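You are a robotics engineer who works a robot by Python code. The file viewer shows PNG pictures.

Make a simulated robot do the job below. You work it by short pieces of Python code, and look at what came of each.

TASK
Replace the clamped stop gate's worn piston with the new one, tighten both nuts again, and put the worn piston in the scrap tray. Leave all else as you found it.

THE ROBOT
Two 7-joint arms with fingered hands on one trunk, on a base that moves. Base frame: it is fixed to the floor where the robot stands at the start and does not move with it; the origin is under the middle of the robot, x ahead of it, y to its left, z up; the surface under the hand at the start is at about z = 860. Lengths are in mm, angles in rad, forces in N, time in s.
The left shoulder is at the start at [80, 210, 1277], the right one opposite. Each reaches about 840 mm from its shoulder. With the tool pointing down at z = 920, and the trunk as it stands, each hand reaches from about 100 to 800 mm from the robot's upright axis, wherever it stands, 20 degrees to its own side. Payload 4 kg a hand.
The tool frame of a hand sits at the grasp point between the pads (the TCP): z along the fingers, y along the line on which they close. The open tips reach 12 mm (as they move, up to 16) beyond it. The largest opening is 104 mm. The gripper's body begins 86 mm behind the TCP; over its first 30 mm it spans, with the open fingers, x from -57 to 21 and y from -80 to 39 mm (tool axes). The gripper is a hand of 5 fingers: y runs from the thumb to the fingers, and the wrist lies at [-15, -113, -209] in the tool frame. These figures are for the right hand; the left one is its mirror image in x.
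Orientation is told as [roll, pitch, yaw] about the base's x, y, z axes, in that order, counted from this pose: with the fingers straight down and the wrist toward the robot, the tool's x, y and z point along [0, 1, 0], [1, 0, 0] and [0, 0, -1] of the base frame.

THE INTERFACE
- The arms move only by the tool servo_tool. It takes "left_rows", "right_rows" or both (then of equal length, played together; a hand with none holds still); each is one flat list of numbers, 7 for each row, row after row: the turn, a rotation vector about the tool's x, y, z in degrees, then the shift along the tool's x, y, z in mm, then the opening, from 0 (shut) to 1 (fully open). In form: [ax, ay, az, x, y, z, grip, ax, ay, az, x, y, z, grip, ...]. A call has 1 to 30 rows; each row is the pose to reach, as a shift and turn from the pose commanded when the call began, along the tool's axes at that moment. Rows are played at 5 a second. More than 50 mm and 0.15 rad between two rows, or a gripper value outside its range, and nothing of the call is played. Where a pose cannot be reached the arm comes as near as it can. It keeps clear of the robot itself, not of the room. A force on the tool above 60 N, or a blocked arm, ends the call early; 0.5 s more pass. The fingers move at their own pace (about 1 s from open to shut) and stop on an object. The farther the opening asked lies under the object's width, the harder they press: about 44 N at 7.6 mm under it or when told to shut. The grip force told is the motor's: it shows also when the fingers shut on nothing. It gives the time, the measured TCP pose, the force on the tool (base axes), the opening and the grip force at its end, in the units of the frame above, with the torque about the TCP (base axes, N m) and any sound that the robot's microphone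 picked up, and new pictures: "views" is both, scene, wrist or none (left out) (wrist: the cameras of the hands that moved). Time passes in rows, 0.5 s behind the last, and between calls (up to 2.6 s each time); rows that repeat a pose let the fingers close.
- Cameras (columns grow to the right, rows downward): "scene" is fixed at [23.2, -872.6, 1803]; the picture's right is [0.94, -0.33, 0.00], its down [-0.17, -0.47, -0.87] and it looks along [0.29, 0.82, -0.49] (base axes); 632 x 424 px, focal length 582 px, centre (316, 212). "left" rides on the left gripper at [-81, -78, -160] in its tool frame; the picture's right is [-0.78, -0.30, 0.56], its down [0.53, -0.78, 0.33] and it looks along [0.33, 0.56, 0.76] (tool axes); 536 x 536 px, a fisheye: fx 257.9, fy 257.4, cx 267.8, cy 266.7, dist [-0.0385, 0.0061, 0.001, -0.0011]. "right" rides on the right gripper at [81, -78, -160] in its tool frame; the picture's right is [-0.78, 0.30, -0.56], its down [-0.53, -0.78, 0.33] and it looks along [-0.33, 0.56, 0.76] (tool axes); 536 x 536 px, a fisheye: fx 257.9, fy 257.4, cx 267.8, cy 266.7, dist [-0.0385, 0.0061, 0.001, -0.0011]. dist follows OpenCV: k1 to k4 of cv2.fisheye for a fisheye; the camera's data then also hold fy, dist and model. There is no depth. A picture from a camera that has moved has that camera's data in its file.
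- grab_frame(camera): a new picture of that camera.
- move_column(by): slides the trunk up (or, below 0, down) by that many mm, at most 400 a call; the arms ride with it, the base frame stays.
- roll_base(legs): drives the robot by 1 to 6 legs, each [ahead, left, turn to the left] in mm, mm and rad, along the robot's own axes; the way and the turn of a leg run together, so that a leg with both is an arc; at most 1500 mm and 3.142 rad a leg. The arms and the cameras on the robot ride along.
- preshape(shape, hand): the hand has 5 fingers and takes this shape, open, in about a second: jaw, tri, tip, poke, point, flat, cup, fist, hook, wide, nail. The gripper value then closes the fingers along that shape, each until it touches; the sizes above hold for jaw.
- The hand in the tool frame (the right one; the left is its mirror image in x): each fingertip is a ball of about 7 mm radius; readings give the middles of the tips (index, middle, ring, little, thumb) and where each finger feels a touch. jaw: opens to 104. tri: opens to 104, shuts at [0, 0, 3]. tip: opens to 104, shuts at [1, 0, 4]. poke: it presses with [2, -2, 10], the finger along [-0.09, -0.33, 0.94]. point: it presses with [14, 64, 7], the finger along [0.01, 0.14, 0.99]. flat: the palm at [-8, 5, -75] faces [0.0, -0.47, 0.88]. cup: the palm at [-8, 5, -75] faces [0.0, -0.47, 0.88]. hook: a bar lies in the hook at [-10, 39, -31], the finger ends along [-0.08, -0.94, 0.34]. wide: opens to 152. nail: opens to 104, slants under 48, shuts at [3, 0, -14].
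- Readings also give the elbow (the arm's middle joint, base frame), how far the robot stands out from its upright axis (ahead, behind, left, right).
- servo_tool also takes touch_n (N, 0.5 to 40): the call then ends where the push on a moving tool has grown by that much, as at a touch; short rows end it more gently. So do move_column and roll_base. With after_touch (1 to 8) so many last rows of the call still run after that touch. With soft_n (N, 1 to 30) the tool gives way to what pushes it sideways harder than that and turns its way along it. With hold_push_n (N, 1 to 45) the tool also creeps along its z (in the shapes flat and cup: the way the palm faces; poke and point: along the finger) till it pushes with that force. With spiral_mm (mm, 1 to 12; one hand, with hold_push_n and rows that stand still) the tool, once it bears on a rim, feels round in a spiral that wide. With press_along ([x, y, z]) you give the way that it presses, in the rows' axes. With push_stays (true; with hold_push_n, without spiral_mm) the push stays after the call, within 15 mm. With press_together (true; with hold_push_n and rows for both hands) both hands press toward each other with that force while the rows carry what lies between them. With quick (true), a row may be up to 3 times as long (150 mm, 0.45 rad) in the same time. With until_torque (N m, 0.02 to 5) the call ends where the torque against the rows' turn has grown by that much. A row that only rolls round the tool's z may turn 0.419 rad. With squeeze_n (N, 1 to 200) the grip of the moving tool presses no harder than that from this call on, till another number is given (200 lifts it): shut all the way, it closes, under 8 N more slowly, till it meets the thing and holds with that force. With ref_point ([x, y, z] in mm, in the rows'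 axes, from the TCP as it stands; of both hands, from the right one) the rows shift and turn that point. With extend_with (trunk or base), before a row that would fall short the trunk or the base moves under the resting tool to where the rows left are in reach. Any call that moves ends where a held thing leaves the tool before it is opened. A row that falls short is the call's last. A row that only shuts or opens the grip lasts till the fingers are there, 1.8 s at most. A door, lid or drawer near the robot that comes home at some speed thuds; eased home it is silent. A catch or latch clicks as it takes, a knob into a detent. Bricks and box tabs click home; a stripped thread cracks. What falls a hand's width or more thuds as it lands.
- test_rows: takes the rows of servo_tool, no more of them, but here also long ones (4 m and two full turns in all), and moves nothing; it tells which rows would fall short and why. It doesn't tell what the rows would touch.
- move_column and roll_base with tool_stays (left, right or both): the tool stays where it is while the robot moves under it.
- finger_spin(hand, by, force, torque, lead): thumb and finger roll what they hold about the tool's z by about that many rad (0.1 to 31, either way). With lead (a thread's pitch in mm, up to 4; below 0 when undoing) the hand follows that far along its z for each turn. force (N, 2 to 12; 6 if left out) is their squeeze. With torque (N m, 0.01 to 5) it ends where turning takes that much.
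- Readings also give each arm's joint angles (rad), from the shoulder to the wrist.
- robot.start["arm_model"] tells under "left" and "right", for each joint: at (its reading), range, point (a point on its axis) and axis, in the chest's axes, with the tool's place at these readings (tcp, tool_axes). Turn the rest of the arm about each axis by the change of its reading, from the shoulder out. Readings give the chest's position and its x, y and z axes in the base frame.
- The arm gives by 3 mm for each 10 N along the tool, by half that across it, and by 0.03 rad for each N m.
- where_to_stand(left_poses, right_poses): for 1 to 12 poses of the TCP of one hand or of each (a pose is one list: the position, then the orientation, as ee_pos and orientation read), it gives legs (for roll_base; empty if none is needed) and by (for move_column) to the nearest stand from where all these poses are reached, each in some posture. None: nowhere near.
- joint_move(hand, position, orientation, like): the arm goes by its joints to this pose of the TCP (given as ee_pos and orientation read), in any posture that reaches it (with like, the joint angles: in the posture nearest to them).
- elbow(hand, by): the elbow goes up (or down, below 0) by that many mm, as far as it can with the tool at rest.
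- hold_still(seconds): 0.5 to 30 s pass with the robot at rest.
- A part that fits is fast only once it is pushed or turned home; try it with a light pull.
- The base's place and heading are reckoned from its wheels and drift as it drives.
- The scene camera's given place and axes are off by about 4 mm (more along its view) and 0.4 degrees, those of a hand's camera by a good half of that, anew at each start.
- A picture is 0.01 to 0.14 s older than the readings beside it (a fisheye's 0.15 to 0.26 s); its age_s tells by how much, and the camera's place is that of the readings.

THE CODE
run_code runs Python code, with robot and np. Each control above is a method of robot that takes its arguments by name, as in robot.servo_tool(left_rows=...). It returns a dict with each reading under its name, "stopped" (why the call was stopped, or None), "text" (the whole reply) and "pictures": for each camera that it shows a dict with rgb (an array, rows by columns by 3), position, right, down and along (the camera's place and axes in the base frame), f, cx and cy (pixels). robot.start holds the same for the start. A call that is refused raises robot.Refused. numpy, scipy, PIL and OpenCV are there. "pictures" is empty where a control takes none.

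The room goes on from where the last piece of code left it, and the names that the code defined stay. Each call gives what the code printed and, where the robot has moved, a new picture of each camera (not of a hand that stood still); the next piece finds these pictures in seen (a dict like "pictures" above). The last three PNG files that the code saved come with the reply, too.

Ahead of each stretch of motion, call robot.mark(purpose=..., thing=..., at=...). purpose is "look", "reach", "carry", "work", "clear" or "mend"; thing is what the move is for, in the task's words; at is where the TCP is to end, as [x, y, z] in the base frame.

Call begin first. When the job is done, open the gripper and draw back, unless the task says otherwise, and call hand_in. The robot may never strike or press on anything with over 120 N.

Request:
begin()

```text
The code runs in /workdir/runs/start0.
clock: 0.0
left_ee_pos: [231.1, 662.7, 1124.3]
left_orientation: [-0.002, 0.004, 0.0]
left_wrist_force: [-0.2, 0.1, 0.2]
left_torque: [-0.03, -0.01, -0.01]
left_finger_gap: 103.8
left_grip_force: 0.0
left_shape: jaw
left_fingertips: [[-6.4, 57.8, 3.0], [11.5, 58.7, 3.9], [27.5, 60.5, -0.1], [43.5, 57.7, -18.8], [-0.5, -59.4, 2.2]]
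left_joint angles: [1.682, 1.117, -0.332, 1.213, 1.063, -1.957, -0.913]
left_elbow: [43.3, 469.1, 1124.0]
right_ee_pos: [520.0, 72.1, 1127.7]
right_orientation: [-0.003, 0.002, 0.0]
right_wrist_force: [-0.5, 0.1, -0.3]
right_torque: [0.02, -0.02, 0.0]
right_finger_gap: 103.8
right_grip_force: 0.0
right_shape: jaw
right_fingertips: [[5.6, 58.0, 2.9], [-11.1, 59.5, 3.6], [-27.8, 59.6, 0.2], [-43.0, 56.8, -18.6], [0.4, -59.0, 1.7]]
right_joint angles: [-0.634, 0.995, -0.077, 1.447, -0.349, -1.899, 0.485]
right_elbow: [275.0, -69.5, 1095.6]
trunk travel left (down, up): [-652.0, 188.0]
robot x, y, heading: [-2.5, -1.0, -0.001]
stands out: [597.0, 270.0, 728.0, 297.0]
chest position: [2.6, 2.9, 1275.1]
chest axes: [[1.0, 0.0, -0.0018], [0.0, 1.0, -0.0023], [0.0018, 0.0023, 1.0]]
at 0 s; pictures: scene, right, left
```

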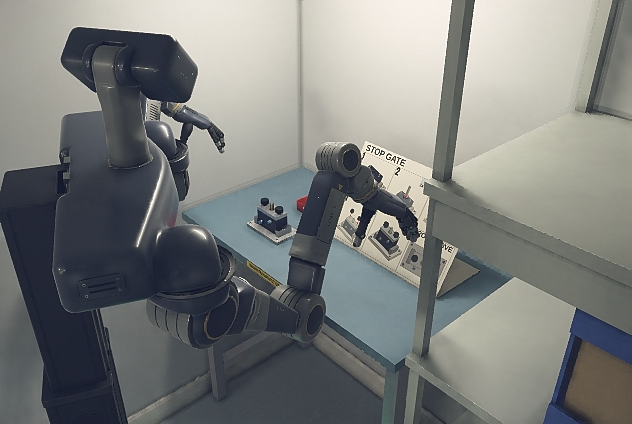

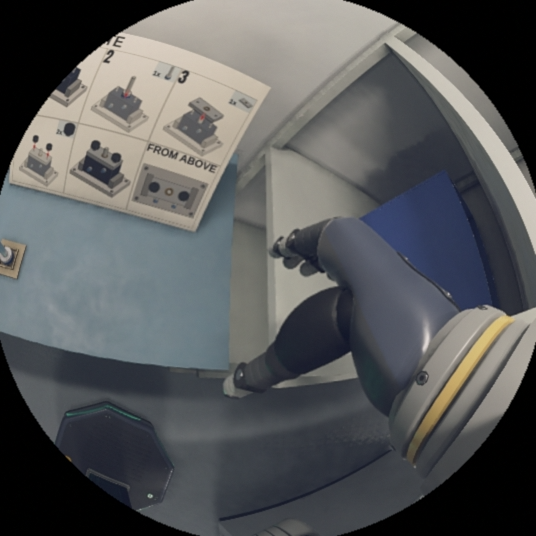

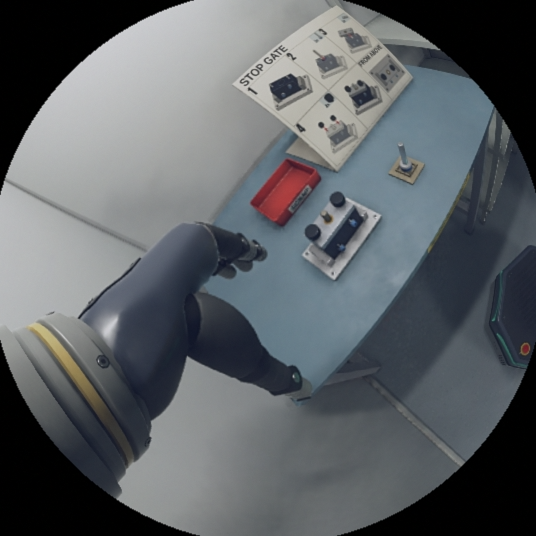

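```python
from PIL import Image
import cv2
print(robot.start.keys())
for k,v in robot.start['pictures'].items():
    print(k,{a:b for a,b in v.items() if a!='rgb'}, v['rgb'].shape)
P=robot.start['pictures']
def crop(p,box,s,name):
    im=Image.fromarray(p['rgb']).crop(box)
    im=im.resize((im.width*s,im.height*s),Image.LANCZOS); im.save(name)
crop(P['left'],(220,0,440,290),4,'a.png')
crop(P['right'],(0,20,280,290),4,'b.png')
crop(P['scene'],(220,130,480,310),4,'c.png')
print(robot.start['arm_model'])
```

```text
dict_keys(['stopped', 'text', 'clock', 'left_ee_pos', 'left_orientation', 'left_wrist_force', 'left_torque', 'left_finger_gap', 'left_grip_force', 'left_shape', 'left_fingertips', 'left_joint angles', 'left_elbow', 'right_ee_pos', 'right_orientation', 'right_wrist_force', 'right_torque', 'right_finger_gap', 'right_grip_force', 'right_shape', 'right_fingertips', 'right_joint angles', 'right_elbow', 'trunk travel left (down, up)', 'robot x, y, heading', 'stands out', 'chest position', 'chest axes', 'pictures', 'arm_model'])
scene {'position': array([  23.2, -872.6, 1803. ]), 'right': array([ 0.9425, -0.3341,  0.    ]), 'down': array([-0.1654, -0.4665, -0.8689]), 'along': array([ 0.2903,  0.819 , -0.4949]), 'f': 582.5, 'cx': 316.0, 'cy': 212.0, 'age_s': 0.038} (424, 632, 3)
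right {'position': array([ 443.6,  152.7, 1286. ]), 'right': array([ 0.2958, -0.7751,  0.5583]), 'down': array([-0.7776, -0.5347, -0.3305]), 'along': array([ 0.5548, -0.3364, -0.7609]), 'f': 257.9, 'cx': 267.8, 'cy': 266.7, 'fy': 257.4, 'dist': array([-0.0385,  0.0061,  0.001 , -0.0011]), 'model': 'fisheye', 'age_s': 0.192} (536, 536, 3)
left {'position': array([ 153.3,  582.4, 1282.8]), 'right': array([-0.2987, -0.7755, -0.5563]), 'down': array([-0.7768,  0.5362, -0.3304]), 'along': array([ 0.5545,  0.3334, -0.7625]), 'f': 257.9, 'cx': 267.8, 'cy': 266.7, 'fy': 257.4, 'dist': array([-0.0385,  0.0061,  0.001 , -0.0011]), 'model': 'fisheye', 'age_s': 0.195} (536, 536, 3)
{'left': {'at': [1.68215, 1.11736, -0.33126, 1.21283, 1.06203, -1.95721, -0.91351], 'range': [[-1.8675, 1.8675], [-1.15192, 2.16421], [-2.56563, 2.56563], [0.03491, 2.56563], [-2.86234, 2.86234], [-2.00713, 2.00713], [-3.00197, 3.00197]], 'point': [[77.6, 207.0, 70.7], [77.7, 207.1, 0.7], [68.8, 287.6, -38.5], [42.5, 466.5, -147.2], [67.7, 523.1, -71.1], [113.3, 672.2, 60.4], [155.6, 672.4, 4.6]], 'axis': [[-0.0018, -0.0023, 1.0], [0.9938, 0.1111, 0.002], [0.0991, -0.8944, 0.4361], [0.9561, -0.0359, -0.2907], [-0.2235, -0.731, -0.6448], [0.6311, -0.6126, 0.4758], [-0.6038, -0.0029, 0.7971]], 'slides': [False, False, False, False, False, False, False], 'tcp': [227.3, 657.9, -148.6], 'tool_axes': [[-0.0001, 1.0, 0.0036], [1.0, 0.0001, 0.0025], [0.0025, 0.0036, -1.0]]}, 'right': {'at': [-0.63268, 0.99484, -0.07627, 1.44618, -0.34976, -1.89944, 0.4852], 'range': [[-1.8675, 1.8675], [-1.15192, 2.16421], [-2.56563, 2.56563], [0.03491, 2.56563], [-2.86234, 2.86234], [-2.00713, 2.00713], [-3.00197, 3.00197]], 'point': [[77.6, -213.0, 69.8], [77.7, -212.9, -0.2], [138.7, -168.1, -49.1], [273.1, -71.4, -179.7], [306.0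, -38.1, -93.5], [402.4, 51.6, 62.3], [444.7, 51.7, 6.5]], 'axis': [[0.0018, 0.0023, -1.0], [0.5913, -0.8064, -0.0008], [0.6773, 0.4972, -0.5423], [0.623, -0.7797, 0.0632], [0.4726, 0.4395, 0.7639], [0.3716, -0.8853, 0.2796], [0.6039, 0.0018, -0.7971]], 'slides': [False, False, False, False, False, False, False], 'tcp': [516.4, 67.1, -146.6], 'tool_axes': [[0.0002, 1.0, 0.0023], [1.0, -0.0002, 0.0026], [0.0026, 0.0023, -1.0]]}}
at 0 s; pictures: a.png, b.png, c.png
```

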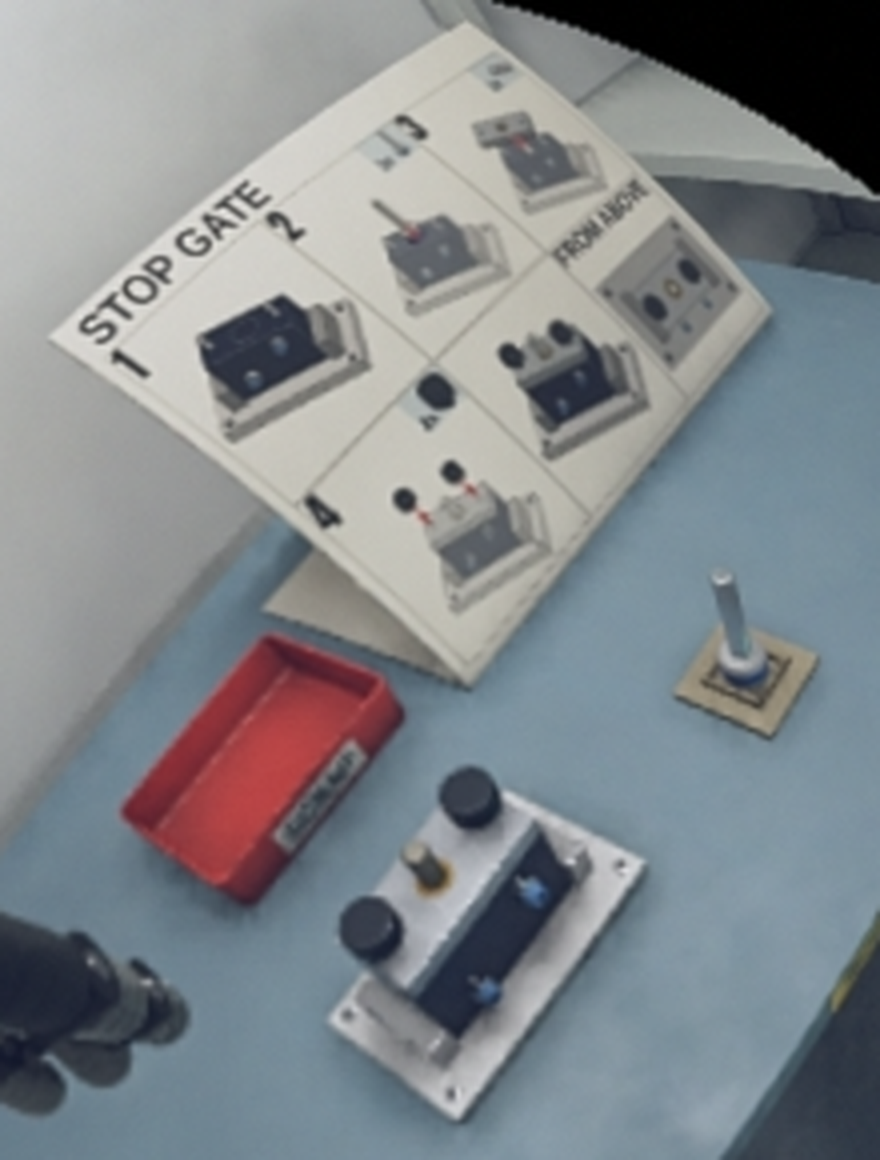

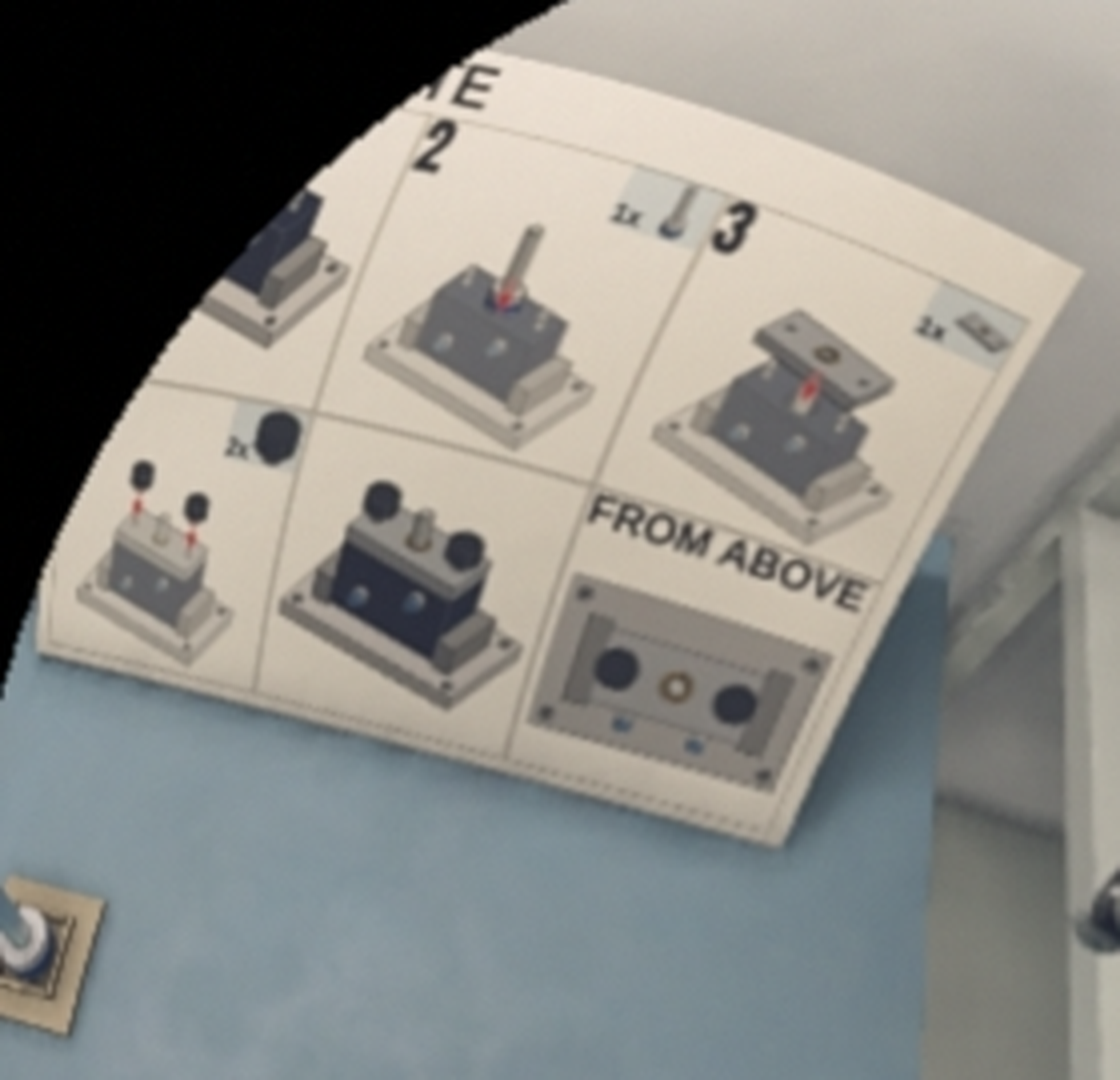

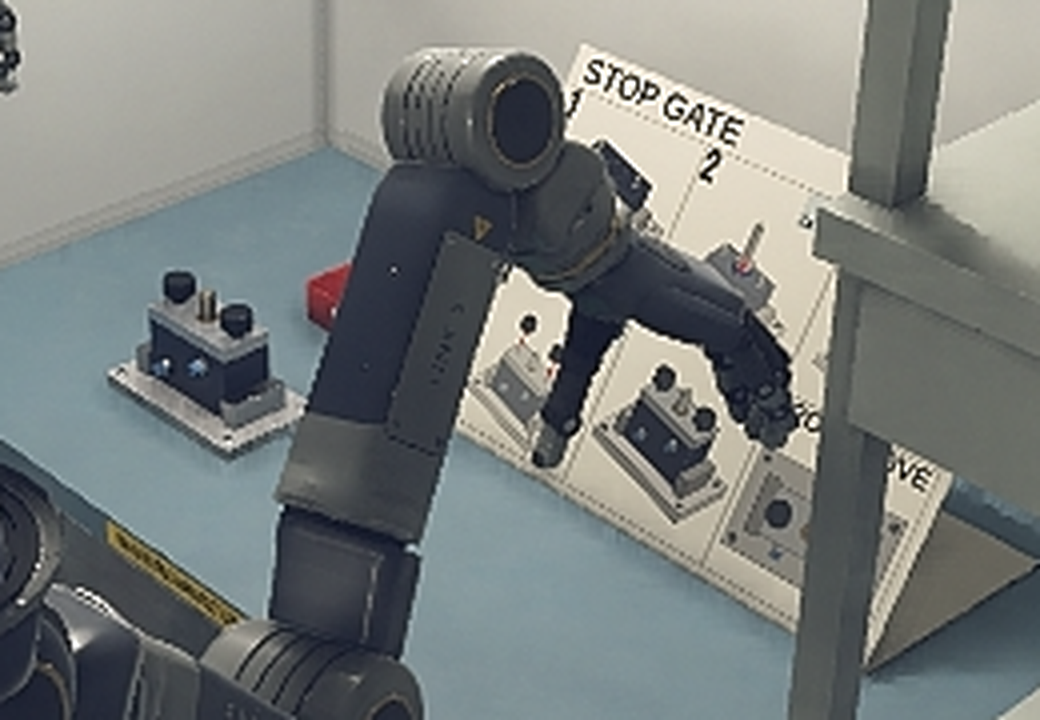

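```python
from scipy.spatial.transform import Rotation as Rot
def ray(p,u,v):
    if p.get('model')=='fisheye':
        x=(u-p['cx'])/p['f']; y=(v-p['cy'])/p['fy']
        td=np.hypot(x,y); k=p['dist']; t=td
        for _ in range(20):
            f=t*(1+k[0]*t**2+k[1]*t**4+k[2]*t**6+k[3]*t**8)-td
            df=1+3*k[0]*t**2+5*k[1]*t**4+7*k[2]*t**6+9*k[3]*t**8
            t-=f/df
        s=np.sin(t)/max(td,1e-9); d=np.array([x*s,y*s,np.cos(t)])
    else:
        d=np.array([(u-p['cx'])/p['f'],(v-p['cy'])/p['f'],1.])
    w=d[0]*p['right']+d[1]*p['down']+d[2]*p['along']
    return np.array(p['position'],float), w/np.linalg.norm(w)
def proj(p,X):
    X=np.asarray(X,float)-p['position']
    x=X@p['right']; y=X@p['down']; z=X@p['along']
    if p.get('model')=='fisheye':
        r=np.hypot(x,y); t=np.arctan2(r,z); k=p['dist']
        td=t*(1+k[0]*t**2+k[1]*t**4+k[2]*t**6+k[3]*t**8)
        return np.stack([p['cx']+p['f']*td*x/r, p['cy']+p['fy']*td*y/r],-1)
    return np.stack([p['cx']+p['f']*x/z,p['cy']+p['f']*y/z],-1)
def tri(*rs):
    A=np.zeros((3,3));b=np.zeros(3)
    for o,d in rs:
        M=np.eye(3)-np.outer(d,d);A+=M;b+=M@o
    X=np.linalg.solve(A,b)
    return X.round(1),[round(float(np.linalg.norm(np.cross(X-o,d))),1) for o,d in rs]
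def onz(r,z):
    o,d=r; return (o+d*(z-o[2])/d[2]).round(1)
def avg(cam,n=6):
    fs=[robot.grab_frame(camera=cam)['pictures'][cam] for _ in range(n)]
    p=dict(fs[-1]); p['rgb']=np.mean([f['rgb'].astype(float) for f in fs],0).round().astype(np.uint8); return p
L0=avg('left');S0=avg('scene');R0=avg('right')
def cropg(p,box,s,name,grid=10,marks=None):
    im=Image.fromarray(p['rgb']).crop(box)
    im=np.array(im.resize((im.width*s,im.height*s),Image.BICUBIC))
    if grid:
        for u in range((box[0]//grid+1)*grid,box[2],grid):
            X=int((u-box[0]+.5)*s); cv2.line(im,(X,0),(X,8),(255,255,0),1); cv2.putText(im,str(u),(X-12,20),0,0.4,(255,255,0),1)
        for v in range((box[1]//grid+1)*grid,box[3],grid):
            Y=int((v-box[1]+.5)*s); cv2.line(im,(0,Y),(8,Y),(255,255,0),1); cv2.putText(im,str(v),(10,Y+4),0,0.4,(255,255,0),1)
    if marks is not None:
        for X in marks:
            q=proj(p,X); c=(int(round((q[0]-box[0]+.5)*s)),int(round((q[1]-box[1]+.5)*s)))
            cv2.circle(im,c,1,(0,255,0),-1)
    Image.fromarray(im).save(name)
cropg(L0,(290,130,430,290),7,'a.png')
cropg(S0,(235,185,315,255),12,'b.png')
cropg(R0,(0,225,60,295),12,'c.png')
```

```text
at 0 s; pictures: a.png, b.png, c.png
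```

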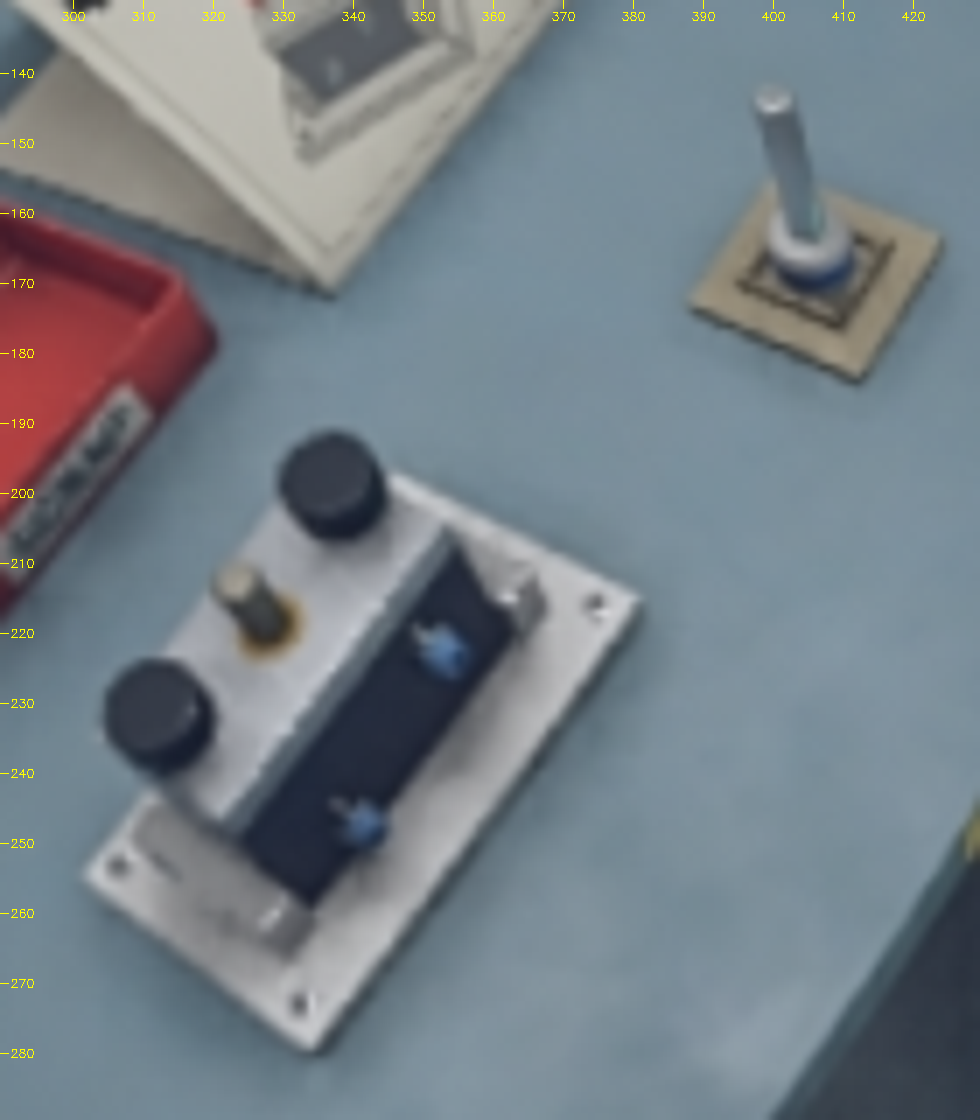

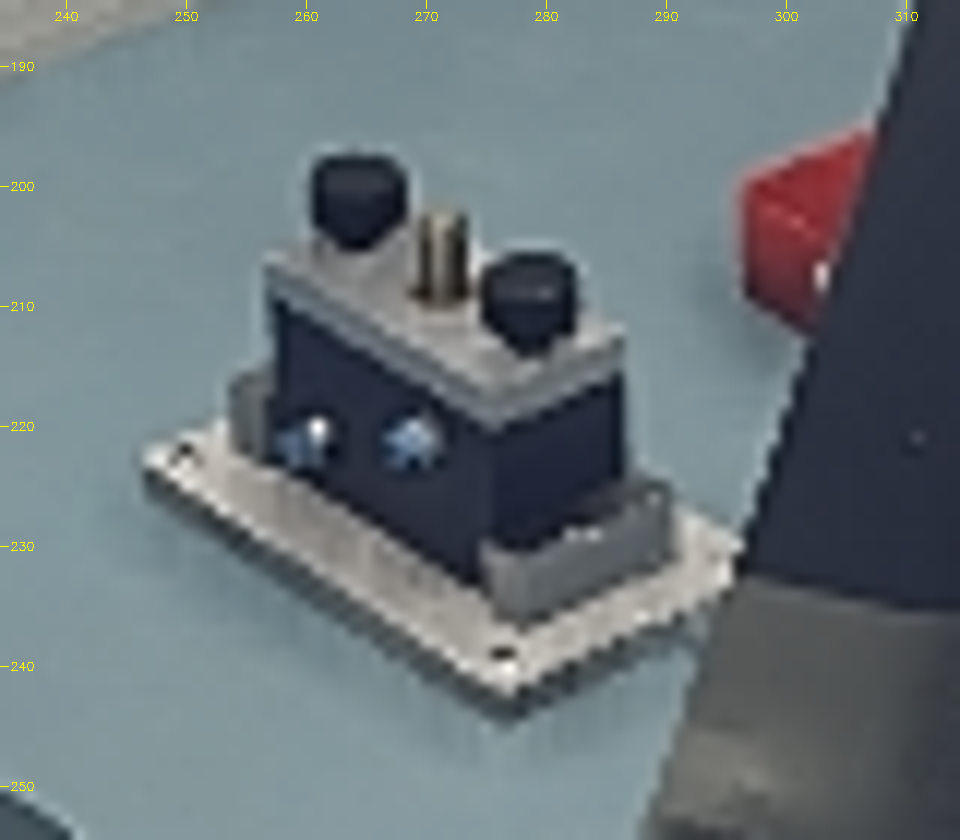

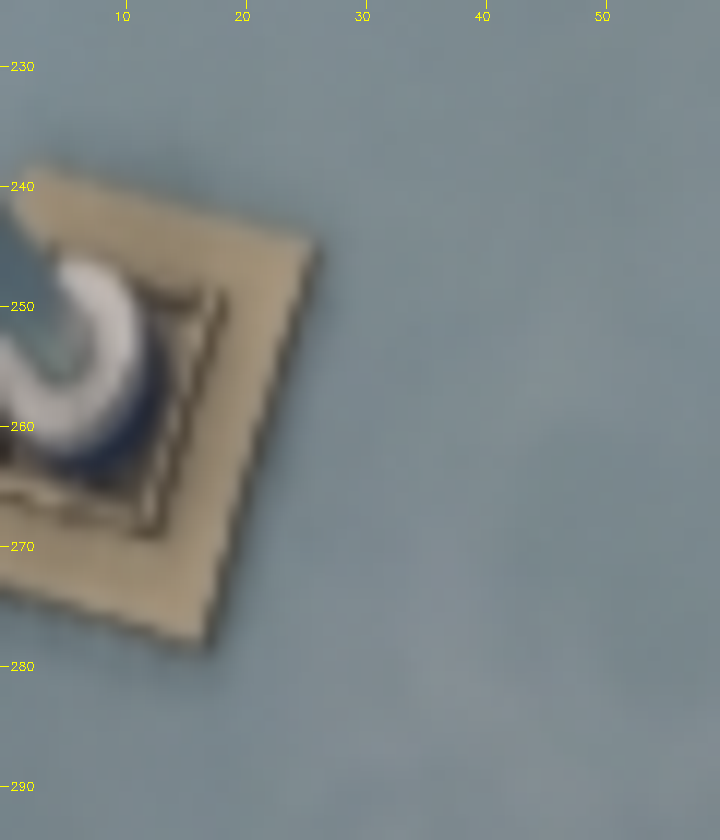

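```python
def px(box,s,X,Y): return (X/s-.5+box[0], Y/s-.5+box[1])
l=lambda X,Y: ray(L0,*px((290,130),7,X,Y))
s_=lambda X,Y: ray(S0,*(np.array(px((235,185),12,X,Y))+.5))
r_=lambda X,Y: ray(R0,*px((0,225),12,X,Y))
print('nutR top',tri(l(328,476),s_(530,275)))
print('nutL top',tri(l(152,706),s_(359,177)))
print('rod top',tri(l(233,583),s_(443,217)))
print('bush',tri(l(266,625),s_(442,297)))
print('base screw near-left',tri(l(299,1003),s_(185,452)))
print('base screw near-right',tri(l(596,604),s_(503,654)))
print('cover near right top',tri(l(445,527),s_(495,398)))
print('cover near left top',tri(l(222,826),s_(268,262)))
print('base corner NL',tri(l(316,1047),s_(140,465)))
print('base corner NR',tri(l(643,598),s_(508,697)))
print('card far right',tri(l(943,238),r_(215,650)))
for n,q in dict(a=(943,238),b=(862,380),c=(688,305),pist=(815,268)).items(): print(n,onz(l(*q),862))
for n,q in dict(a=(215,650),b=(322,240),c=(20,160),pist=(75,400)).items(): print(n,onz(r_(*q),862))
l4=lambda X,Y: ray(L0,*px((220,0),4,X,Y))
print('tray',[onz(l4(*q),885) for q in [(272,635),(385,678),(232,882),(122,812)]],[onz(l4(*q),860) for q in [(404,714),(252,903)]])
print('tray corner',tri(l4(232,882),s_(740,190)),tri(l4(252,903),s_(745,295)))
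print('sheet',[onz(l4(*q),860) for q in [(470,688),(772,315),(265,610)]], tri(l4(50,338),ray(S0,220+583/4,130+43/4)))
print('table edge',[onz(ray(L0,*q),860) for q in [(297,402),(350,355),(430,245),(492,105)]])
```

```text
nutR top (array([418.8, 568.4, 967.2]), [0.8, 0.8])
nutL top (array([392.7, 630.4, 967.9]), [0.4, 0.4])
rod top (array([406.2, 600.2, 969.8]), [0.2, 0.2])
bush (array([406.1, 600.1, 948.3]), [1.2, 1.2])
base screw near-left (array([349.2, 645.9, 889.3]), [1.9, 1.9])
base screw near-right (array([398.5, 527.4, 887.8]), [0.8, 0.8])
cover near right top (array([404.7, 552.3, 944.5]), [0.3, 0.3])
cover near left top (array([369.3, 633.1, 947. ]), [0.2, 0.2])
base corner NL (array([337.8, 647.7, 886.7]), [2.0, 2.0])
base corner NR (array([395.8, 515.7, 882.6]), [0.3, 0.3])
card far right (array([450.2, 365.5, 863.5]), [1.6, 1.6])
a [449.6 364.1 862. ]
b [425.8 418.7 862. ]
c [481.8 441.8 862. ]
pist [466.7 402.7 862. ]
a [451.5 367.3 862. ]
b [507.1 391.8 862. ]
c [483.1 449.6 862. ]
pist [463.5 413.3 862. ]
tray [array([685.8, 598.7, 885. ]), array([590. , 561.2, 885. ]), array([530.7, 695.4, 885. ]), array([635.7, 738.8, 885. ])] [array([582.8, 564.7, 860. ]), array([532.1, 697.4, 860. ])]
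tray corner (array([509.6, 689. , 910.8]), [2.5, 2.5]) (array([513.4, 691.7, 879.7]), [0.8, 0.8])
sheet [array([569.4, 524.8, 860. ]), array([719.3, 133.2, 860. ]), array([747.9, 592.9, 860. ])] (array([ 692.8,  579.8, 1132.7]), [4.1, 4.1])
table edge [array([177. , 809.1, 860. ]), array([216., 686., 860.]), array([304.8, 472.5, 860. ]), array([478.,  59., 860.])]
at 0 s; pictures: none, as the robot has not moved
```

```python
R0m=np.array([[0,1,0],[1,0,0],[0,0,-1.]]).T
def Rm(o): return Rot.from_euler('xyz',o).as_matrix()@R0m
def ori(R): return Rot.from_matrix(R@R0m.T).as_euler('xyz')
last=robot.start
LOG=[]
def show(r,h='left'):
    global last
    last=r; LOG.append(r)
    print('t',r['clock'],'stop',r['stopped'],'| pos',r[h+'_ee_pos'],'ori',r[h+'_orientation'],'F',r[h+'_wrist_force'],'T',r[h+'_torque'],'gap',r[h+'_finger_gap'],'gf',r[h+'_grip_force'])
    known=('clock','left_','right_','trunk','robot x','stands','chest')
    for ln in r['text'].split('\n'):
        if not ln.startswith(known) or 'touch' in ln or 'mean' in ln: 
            if not ln.startswith('right_'): print('   ',ln[:400])
    return r
def mkrows(p0,R0_,poses):
    rows=[]
    for p,R,g in poses:
        rows+=list(np.degrees(Rot.from_matrix(R0_.T@R).as_rotvec()))+list(R0_.T@(np.asarray(p,float)-p0))+[float(g)]
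    return [float(x) for x in rows]
YAW=0.39
p0=np.array(last['left_ee_pos']);Rc=Rm(last['left_orientation'])
t=robot.test_rows(left_rows=mkrows(p0,Rc,[(p,Rm([0,0,YAW]),.5) for p in [(403,632,1020),(403,632,950),(430,568,950),(430,568,1020),(466,405,1000),(466,405,930),(417,601,1030),(600,650,1000),(600,650,930),(330,720,950),(330,720,875),(420,480,875)]]))
print(t['text'])
cropg(S0,(240,250,290,295),14,'a.png')
robot.mark(purpose='reach',thing='left nut',at=[403,632,950])
r=show(robot.preshape(shape='tip',hand='left')); print(r['left_fingertips'])
```

```text
every row is in reach
left fingertips at the last pose, as now bent (base frame): [[476.0, 496.0, 873.0], [470.0, 512.0, 872.0], [465.0, 528.0, 876.0], [456.0, 541.0, 895.0], [366.0, 457.0, 874.0]]
t 0.9 stop None | pos [230.6, 662.4, 1124.4] ori [-0.002, 0.004, 0.0] F [0.5, -0.2, 0.4] T [0.01, 0.02, -0.01] gap 103.1 gf 0.1
[[0.0, 57.7, 2.7], [8.3, -3.9, -42.5], [25.0, -7.0, -52.7], [37.0, -9.3, -55.7], [-0.5, -59.4, 2.2]]
at 1 s; pictures: scene, a.png
```

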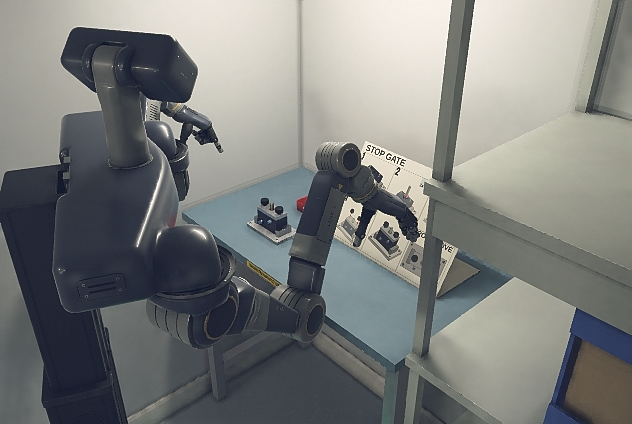

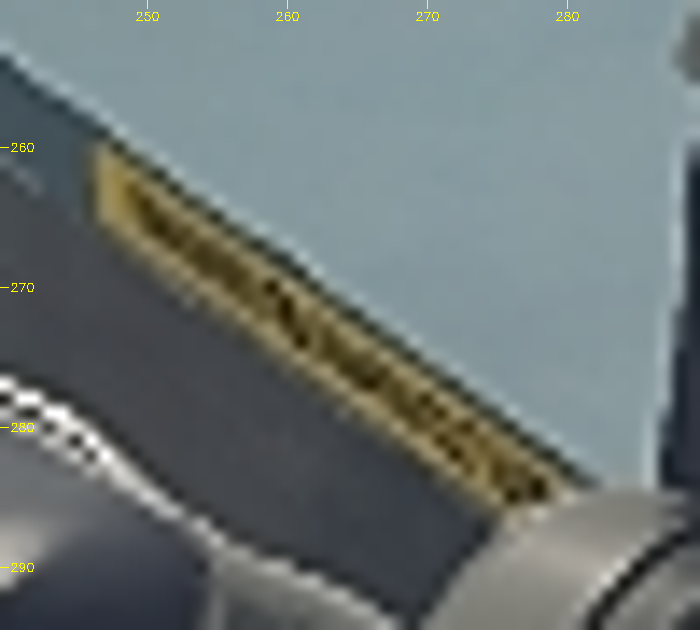

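```python
from scipy.spatial.transform import Slerp
GR=1.0
def cur(): return np.array(last['left_ee_pos'],float),Rm(last['left_orientation'])
def path(wps,step=35,astep=0.12,blend=25,p0=None,R0_=None,ease=True):
    """wps: list of (pos,R,grip); rounded corners, eased ends"""
    if p0 is None: p0,R0_=cur()
    Ps=np.array([p0]+[np.asarray(w[0],float) for w in wps]); Rs=Rot.from_matrix(np.array([R0_]+[w[1] for w in wps])); Gs=np.array([GR]+[w[2] for w in wps])
    d=[max(np.linalg.norm(Ps[i+1]-Ps[i]),(Rs[i].inv()*Rs[i+1]).magnitude()*step/astep,1e-3) for i in range(len(wps))]
    S=np.r_[0,np.cumsum(d)]; sl=Slerp(S,Rs)
    def pos(s):
        for i in range(1,len(S)-1):
            b=min(blend,d[i-1]/2,d[i]/2)
            if abs(s-S[i])<b:
                t=(s-S[i]+b)/(2*b); A=Ps[i]+(Ps[i-1]-Ps[i])*b/d[i-1]; B=Ps[i]+(Ps[i+1]-Ps[i])*b/d[i]
                return (1-t)**2*A+2*t*(1-t)*Ps[i]+t*t*B
        return np.array([np.interp(s,S,Ps[:,k]) for k in range(3)])
    n=max(1,int(np.ceil(S[-1]/step)))
    w=np.ones(n)
    if ease and n>=2: w=np.r_[.5,np.ones(n-1),.5]
    ss=np.minimum(np.cumsum(w)/w.sum()*S[-1],S[-1])
    return [(pos(s),sl(s).as_matrix(),float(np.interp(s,S,Gs))) for s in ss]
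def play(poses,p0=None,R0_=None,**kw):
    global GR
    if p0 is None: p0,R0_=cur()
    r=robot.servo_tool(left_rows=mkrows(p0,R0_,poses),**kw); GR=poses[-1][2]
    return show(r)
def go(wps,step=35,blend=25,**kw): return play(path(wps,step=step,blend=blend),**kw)
RY=Rm([0,0,YAW])
VIEWS={}
def snap(name,n=6):
    p=avg('left',n); p['tcp'],p['R']=cur(); VIEWS[name]=p; return p
robot.mark(purpose='reach',thing='left nut',at=[403,632,950])
go([((400,631,1015),RY,0.5)])
L1=snap('L1')
cropg(L1,(150,130,420,400),4,'a.png',grid=20)
```

```text
t 3.5 stop None | pos [400.3, 631.4, 1017.0] ori [0.001, -0.003, 0.395] F [-0.6, 0.3, -0.1] T [0.02, -0.01, 0.0] gap 51.9 gf 0.1
    left joints allow a turn about the tool's z of: [1.396, -2.793]
at 4 s; pictures: scene, left, a.png
```

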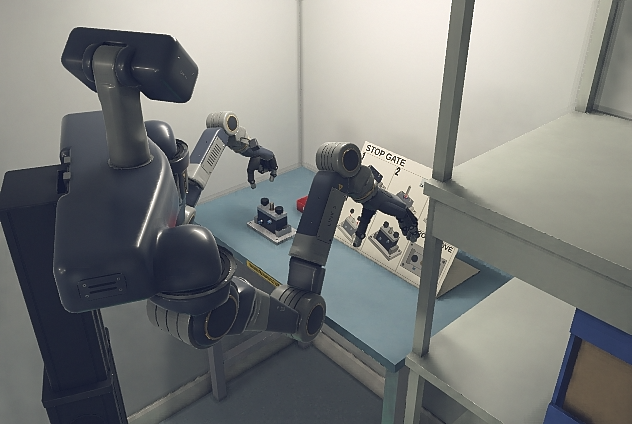

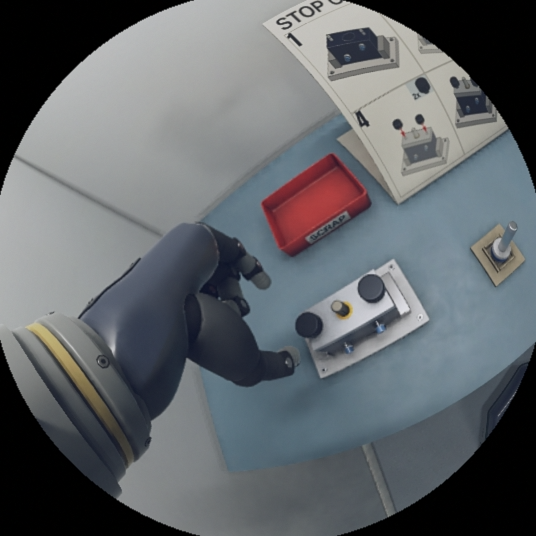

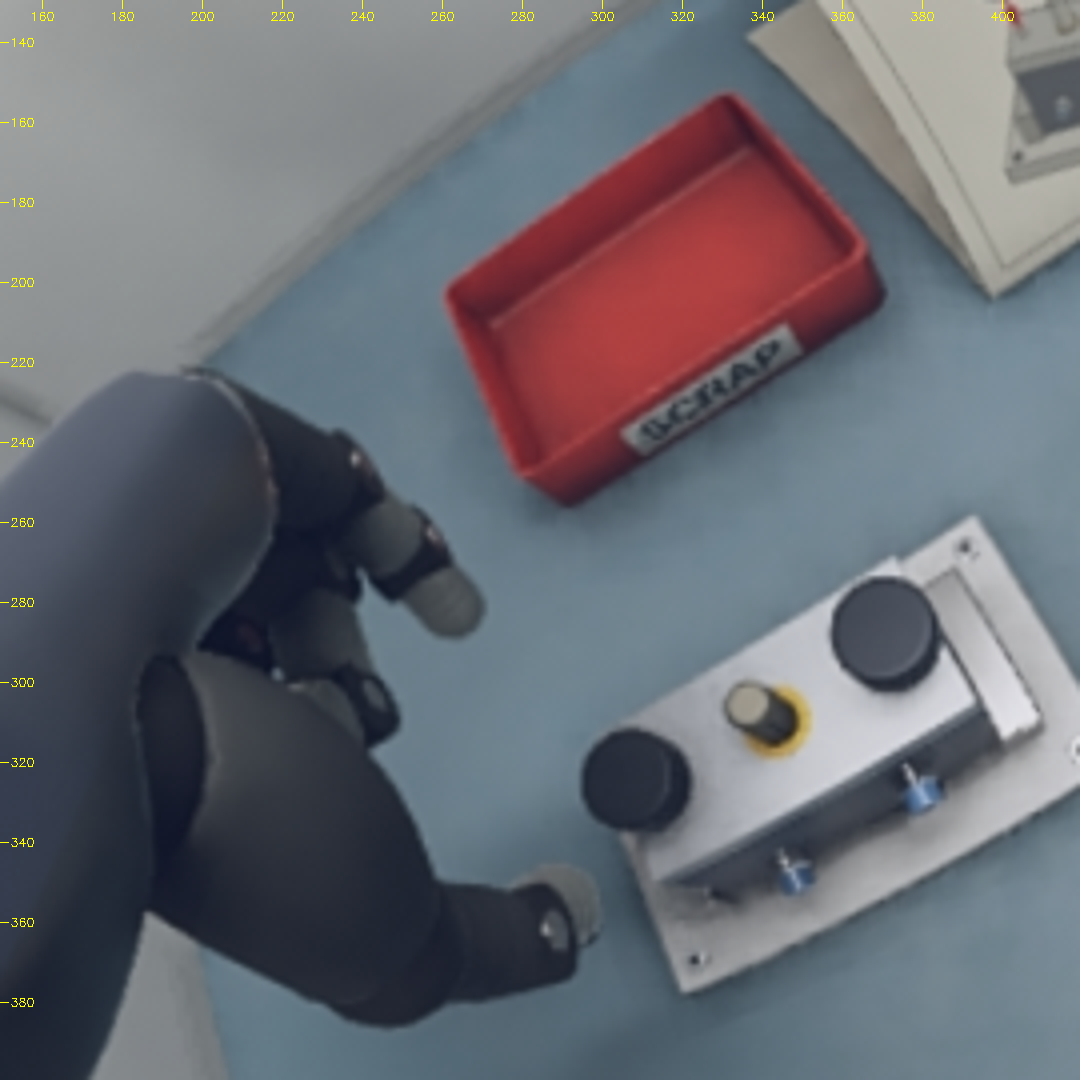

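```python
cropg(L1,(285,250,440,385),7,'a.png')
cropg(L1,(460,210,536,295),12,'b.png')
ft=np.array(last['left_fingertips']);print(ft)
p,R=cur()
cropg(L1,(230,250,320,380),8,'c.png',marks=[p+R@f for f in ft]+[p])
print(R.T@(L1['position']-p),R.T@L1['right'],R.T@L1['down'],R.T@L1['along'])
print(last['text'])
```

```text
[[  0.   32.6   4.6]
 [  9.3  -3.8 -48. ]
 [ 25.1  -7.  -55. ]
 [ 36.   -7.9 -61.8]
 [ -0.1 -33.9   3.2]]
[ -80.67868673  -77.97180399 -158.81538745] [-0.77613367 -0.29674267  0.55643643] [ 0.53599712 -0.77523836  0.33411195] [0.33228408 0.55748327 0.76070853]
clock: 3.5
left_ee_pos: [400.3, 631.4, 1017.0]
left_orientation: [0.001, -0.003, 0.395]
left_wrist_force: [-0.6, 0.3, -0.1]
left_torque: [0.02, -0.01, 0.0]
left_finger_gap: 51.9
left_grip_force: 0.1
left_shape: tip
left_fingertips: [[0.0, 32.6, 4.6], [9.3, -3.8, -48.0], [25.1, -7.0, -55.0], [36.0, -7.9, -61.8], [-0.1, -33.9, 3.2]]
left_joint angles: [1.375, 0.834, -0.476, 1.353, 0.663, -1.489, -0.379]
left_elbow: [110.5, 417.6, 1062.0]
right_ee_pos: [520.1, 72.0, 1127.5]
right_orientation: [-0.004, 0.002, 0.0]
right_wrist_force: [0.0, -0.1, 0.1]
right_torque: [-0.05, 0.0, 0.01]
right_finger_gap: 103.8
right_grip_force: 0.0
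right_shape: jaw
right_fingertips: [[5.6, 58.0, 2.9], [-11.1, 59.5, 3.6], [-27.8, 59.6, 0.2], [-43.0, 56.8, -18.6], [0.4, -59.0, 1.7]]
right_joint angles: [-0.634, 0.995, -0.077, 1.445, -0.351, -1.901, 0.485]
right_elbow: [275.0, -69.5, 1095.6]
left joints allow a turn about the tool's z of: [1.396, -2.793]
trunk travel left (down, up): [-652.0, 188.0]
robot x, y, heading: [-2.5, -1.0, -0.001]
stands out: [597.0, 270.0, 697.0, 298.0]
chest position: [3.0, 2.6, 1275.2]
chest axes: [[1.0, 0.0, -0.0021], [0.0, 1.0, -0.002], [0.0021, 0.002, 1.0]]
at 4 s; pictures: a.png, b.png, c.png
```

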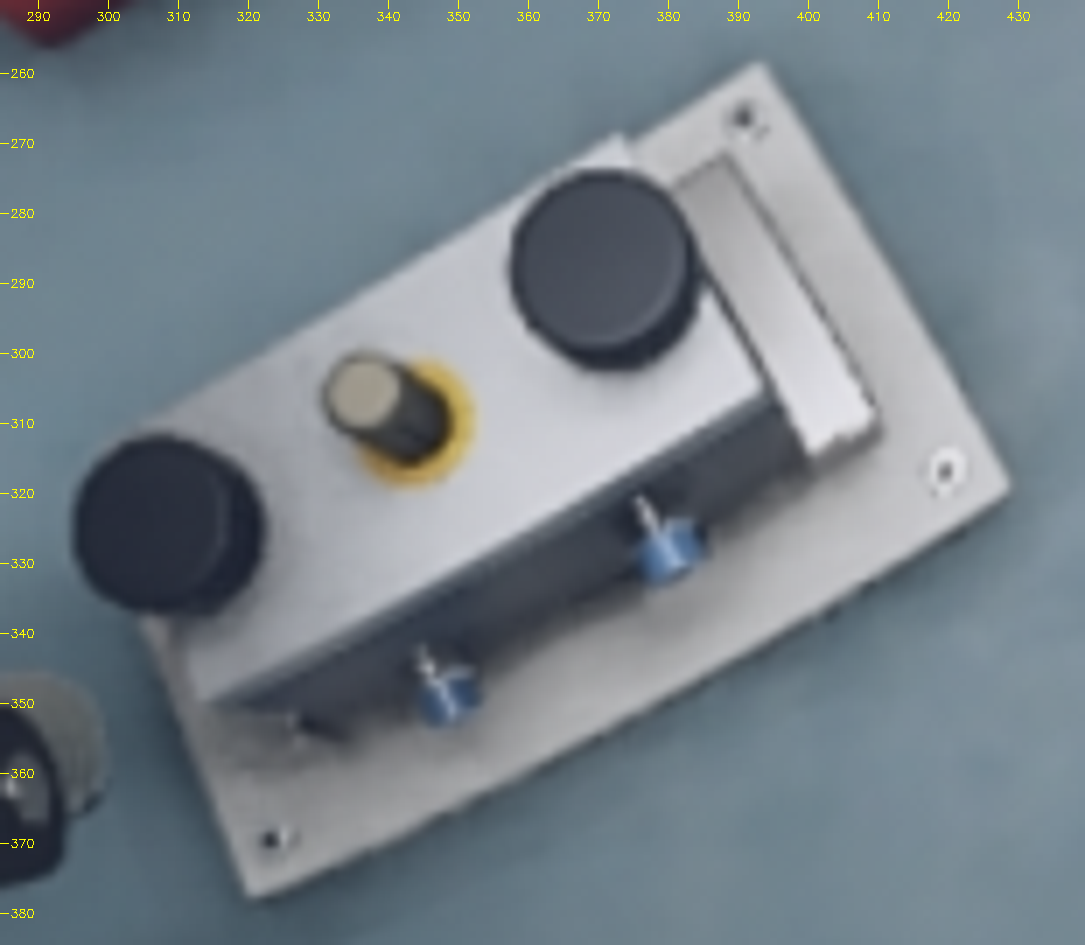

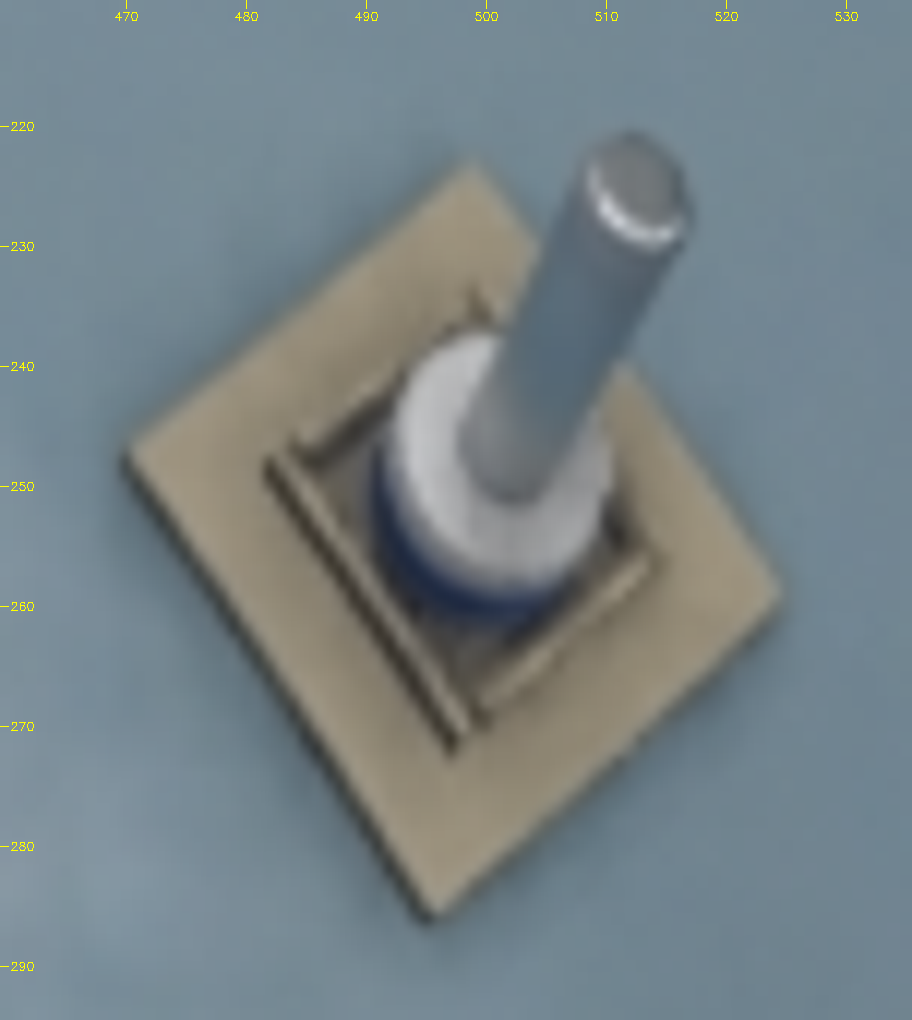

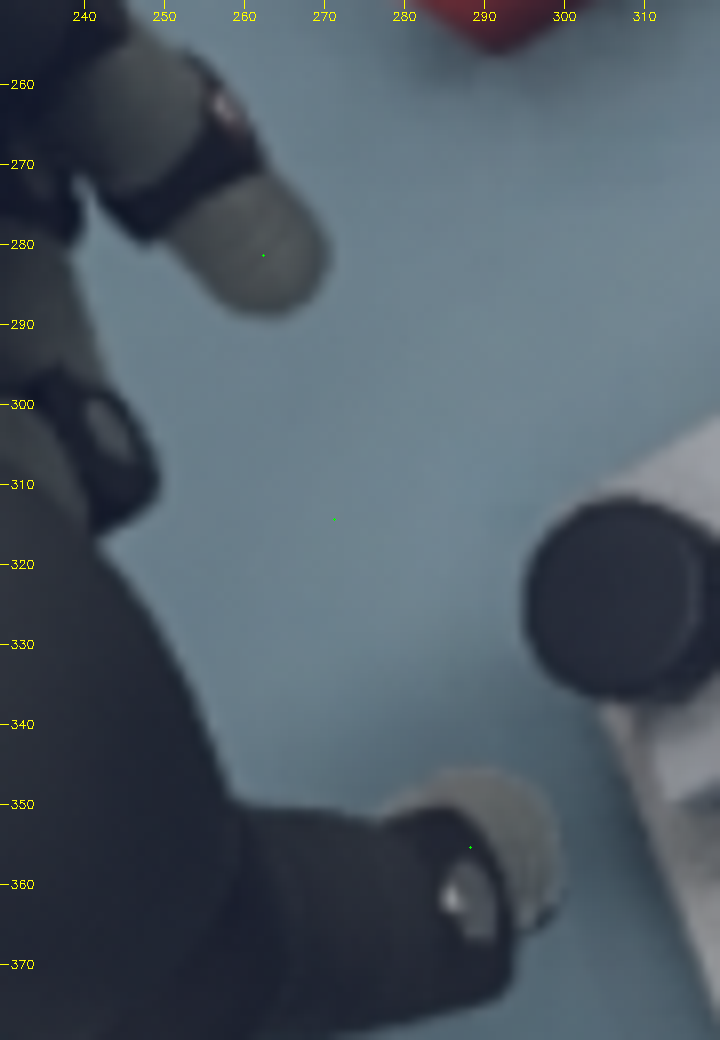

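```python
l1=lambda X,Y: ray(L1,*px((285,250),7,X,Y))
l1b=lambda X,Y: ray(L1,*px((460,210),12,X,Y))
print('nutR top',tri(l(328,476),l1(600,258)))
print('nutL top',tri(l(152,706),l1(153,524)))
print('rod top',tri(l(233,583),l1(363,393)))
print('bush',tri(l(266,625),l1(413,422)))
print('screw NL',tri(l(299,1003),l1(271,839)))
print('screw NR',tri(l(596,604),l1(945,471)))
print('cover NR top',tri(l(445,527),l1(762,388)))
print('cover NL top',tri(l(222,826),l1(198,702)))
print('base NL',tri(l(316,1047),l1(249,898)))
print('base NR',tri(l(643,598),l1(1012,485)))
print('new rod top',tri(l(772,98),l1b(637,187)))
print('new piston top',tri(l(808,240),l1b(503,460)))
print('card',tri(l(943,238),l1b(783,590)),tri(l(862,380),l1b(433,918)),tri(l(688,305),l1b(125,453)))
l1c=lambda X,Y: ray(L1,*px((150,130),4,X,Y))
for a,b in [((272,635),(728,95)),((385,678),(864,245)),((232,882),(523,472)),((122,812),(447,295)),((404,714),(885,297)),((252,903),(568,505)),((470,688),(994,297))]:
    print(tri(l4(*a),l1c(*b)))
```

```text
nutR top (array([429.7, 567.6, 952.9]), [0.1, 0.1])
nutL top (array([402.3, 632.3, 954.6]), [0.1, 0.1])
rod top (array([416.1, 600.6, 957. ]), [0.4, 0.4])
bush (array([416.2, 600.4, 936.4]), [0.6, 0.6])
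screw NL (array([358.2, 647.9, 874.8]), [0.7, 0.7])
screw NR (array([407.3, 525.6, 875.1]), [0.1, 0.1])
cover NR top (array([414.2, 550.6, 930.9]), [0.5, 0.5])
cover NL top (array([378.9, 635.4, 932.6]), [0.1, 0.1])
base NL (array([346.8, 651.1, 873.2]), [0.9, 0.9])
base NR (array([403.6, 513.9, 870.4]), [0.2, 0.2])
new rod top (array([463.1, 404. , 938. ]), [0.5, 0.5])
new piston top (array([464.5, 402.9, 878.2]), [1.2, 1.2])
card (array([448.2, 364.6, 864.2]), [0.5, 0.5]) (array([425.5, 418.7, 862.4]), [0.2, 0.2]) (array([480.4, 441.9, 863.8]), [0.5, 0.5])
(array([667.9, 599. , 900.3]), [1.7, 1.7])
(array([580.3, 562.4, 894.7]), [0.9, 0.9])
(array([523.9, 694.7, 896.6]), [3.6, 3.6])
(array([618. , 733.1, 899.9]), [0.2, 0.2])
(array([582.1, 564.5, 860.6]), [0.2, 0.2])
(array([524.7, 695.2, 868.6]), [0.3, 0.3])
(array([572.2, 524.2, 857.1]), [0.2, 0.2])
at 4 s; pictures: none, as the robot has not moved
```

```python
NL=np.array([402.4,632.4]);NR=np.array([429.7,567.8]);C=np.array([416.1,600.2])
robot.mark(purpose='reach',thing='left nut',at=[402.4,632.4,951])
go([((*NL,975),RY,0.4),((*NL,951),RY,0.36)],step=22,blend=8)
L2=snap('L2');p,R=cur();ft=np.array(last['left_fingertips']);print(ft)
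def circ(c,z,r,n=24): return [np.array([c[0]+r*np.cos(a),c[1]+r*np.sin(a),z]) for a in np.linspace(0,2*np.pi,n,endpoint=False)]
cropg(L2,(230,240,410,390),6,'a.png',marks=[p+R@f for f in ft[[0,4]]]+circ(NL,953.8,11)+circ(NR,953.8,11)+circ(C,957,5))
```

```text
t 5.1 stop None | pos [402.1, 632.1, 949.5] ori [-0.001, -0.001, 0.384] F [0.6, -0.1, 0.7] T [0.0, -0.02, 0.0] gap 37.8 gf 0.0
    left joints allow a turn about the tool's z of: [1.222, -2.618]
[[ -0.3  25.8   4. ]
 [  8.3  -4.5 -47.3]
 [ 25.1  -7.  -55. ]
 [ 36.   -7.9 -61.8]
 [ -0.4 -26.8   2.8]]
at 5 s; pictures: scene, left, a.png
```

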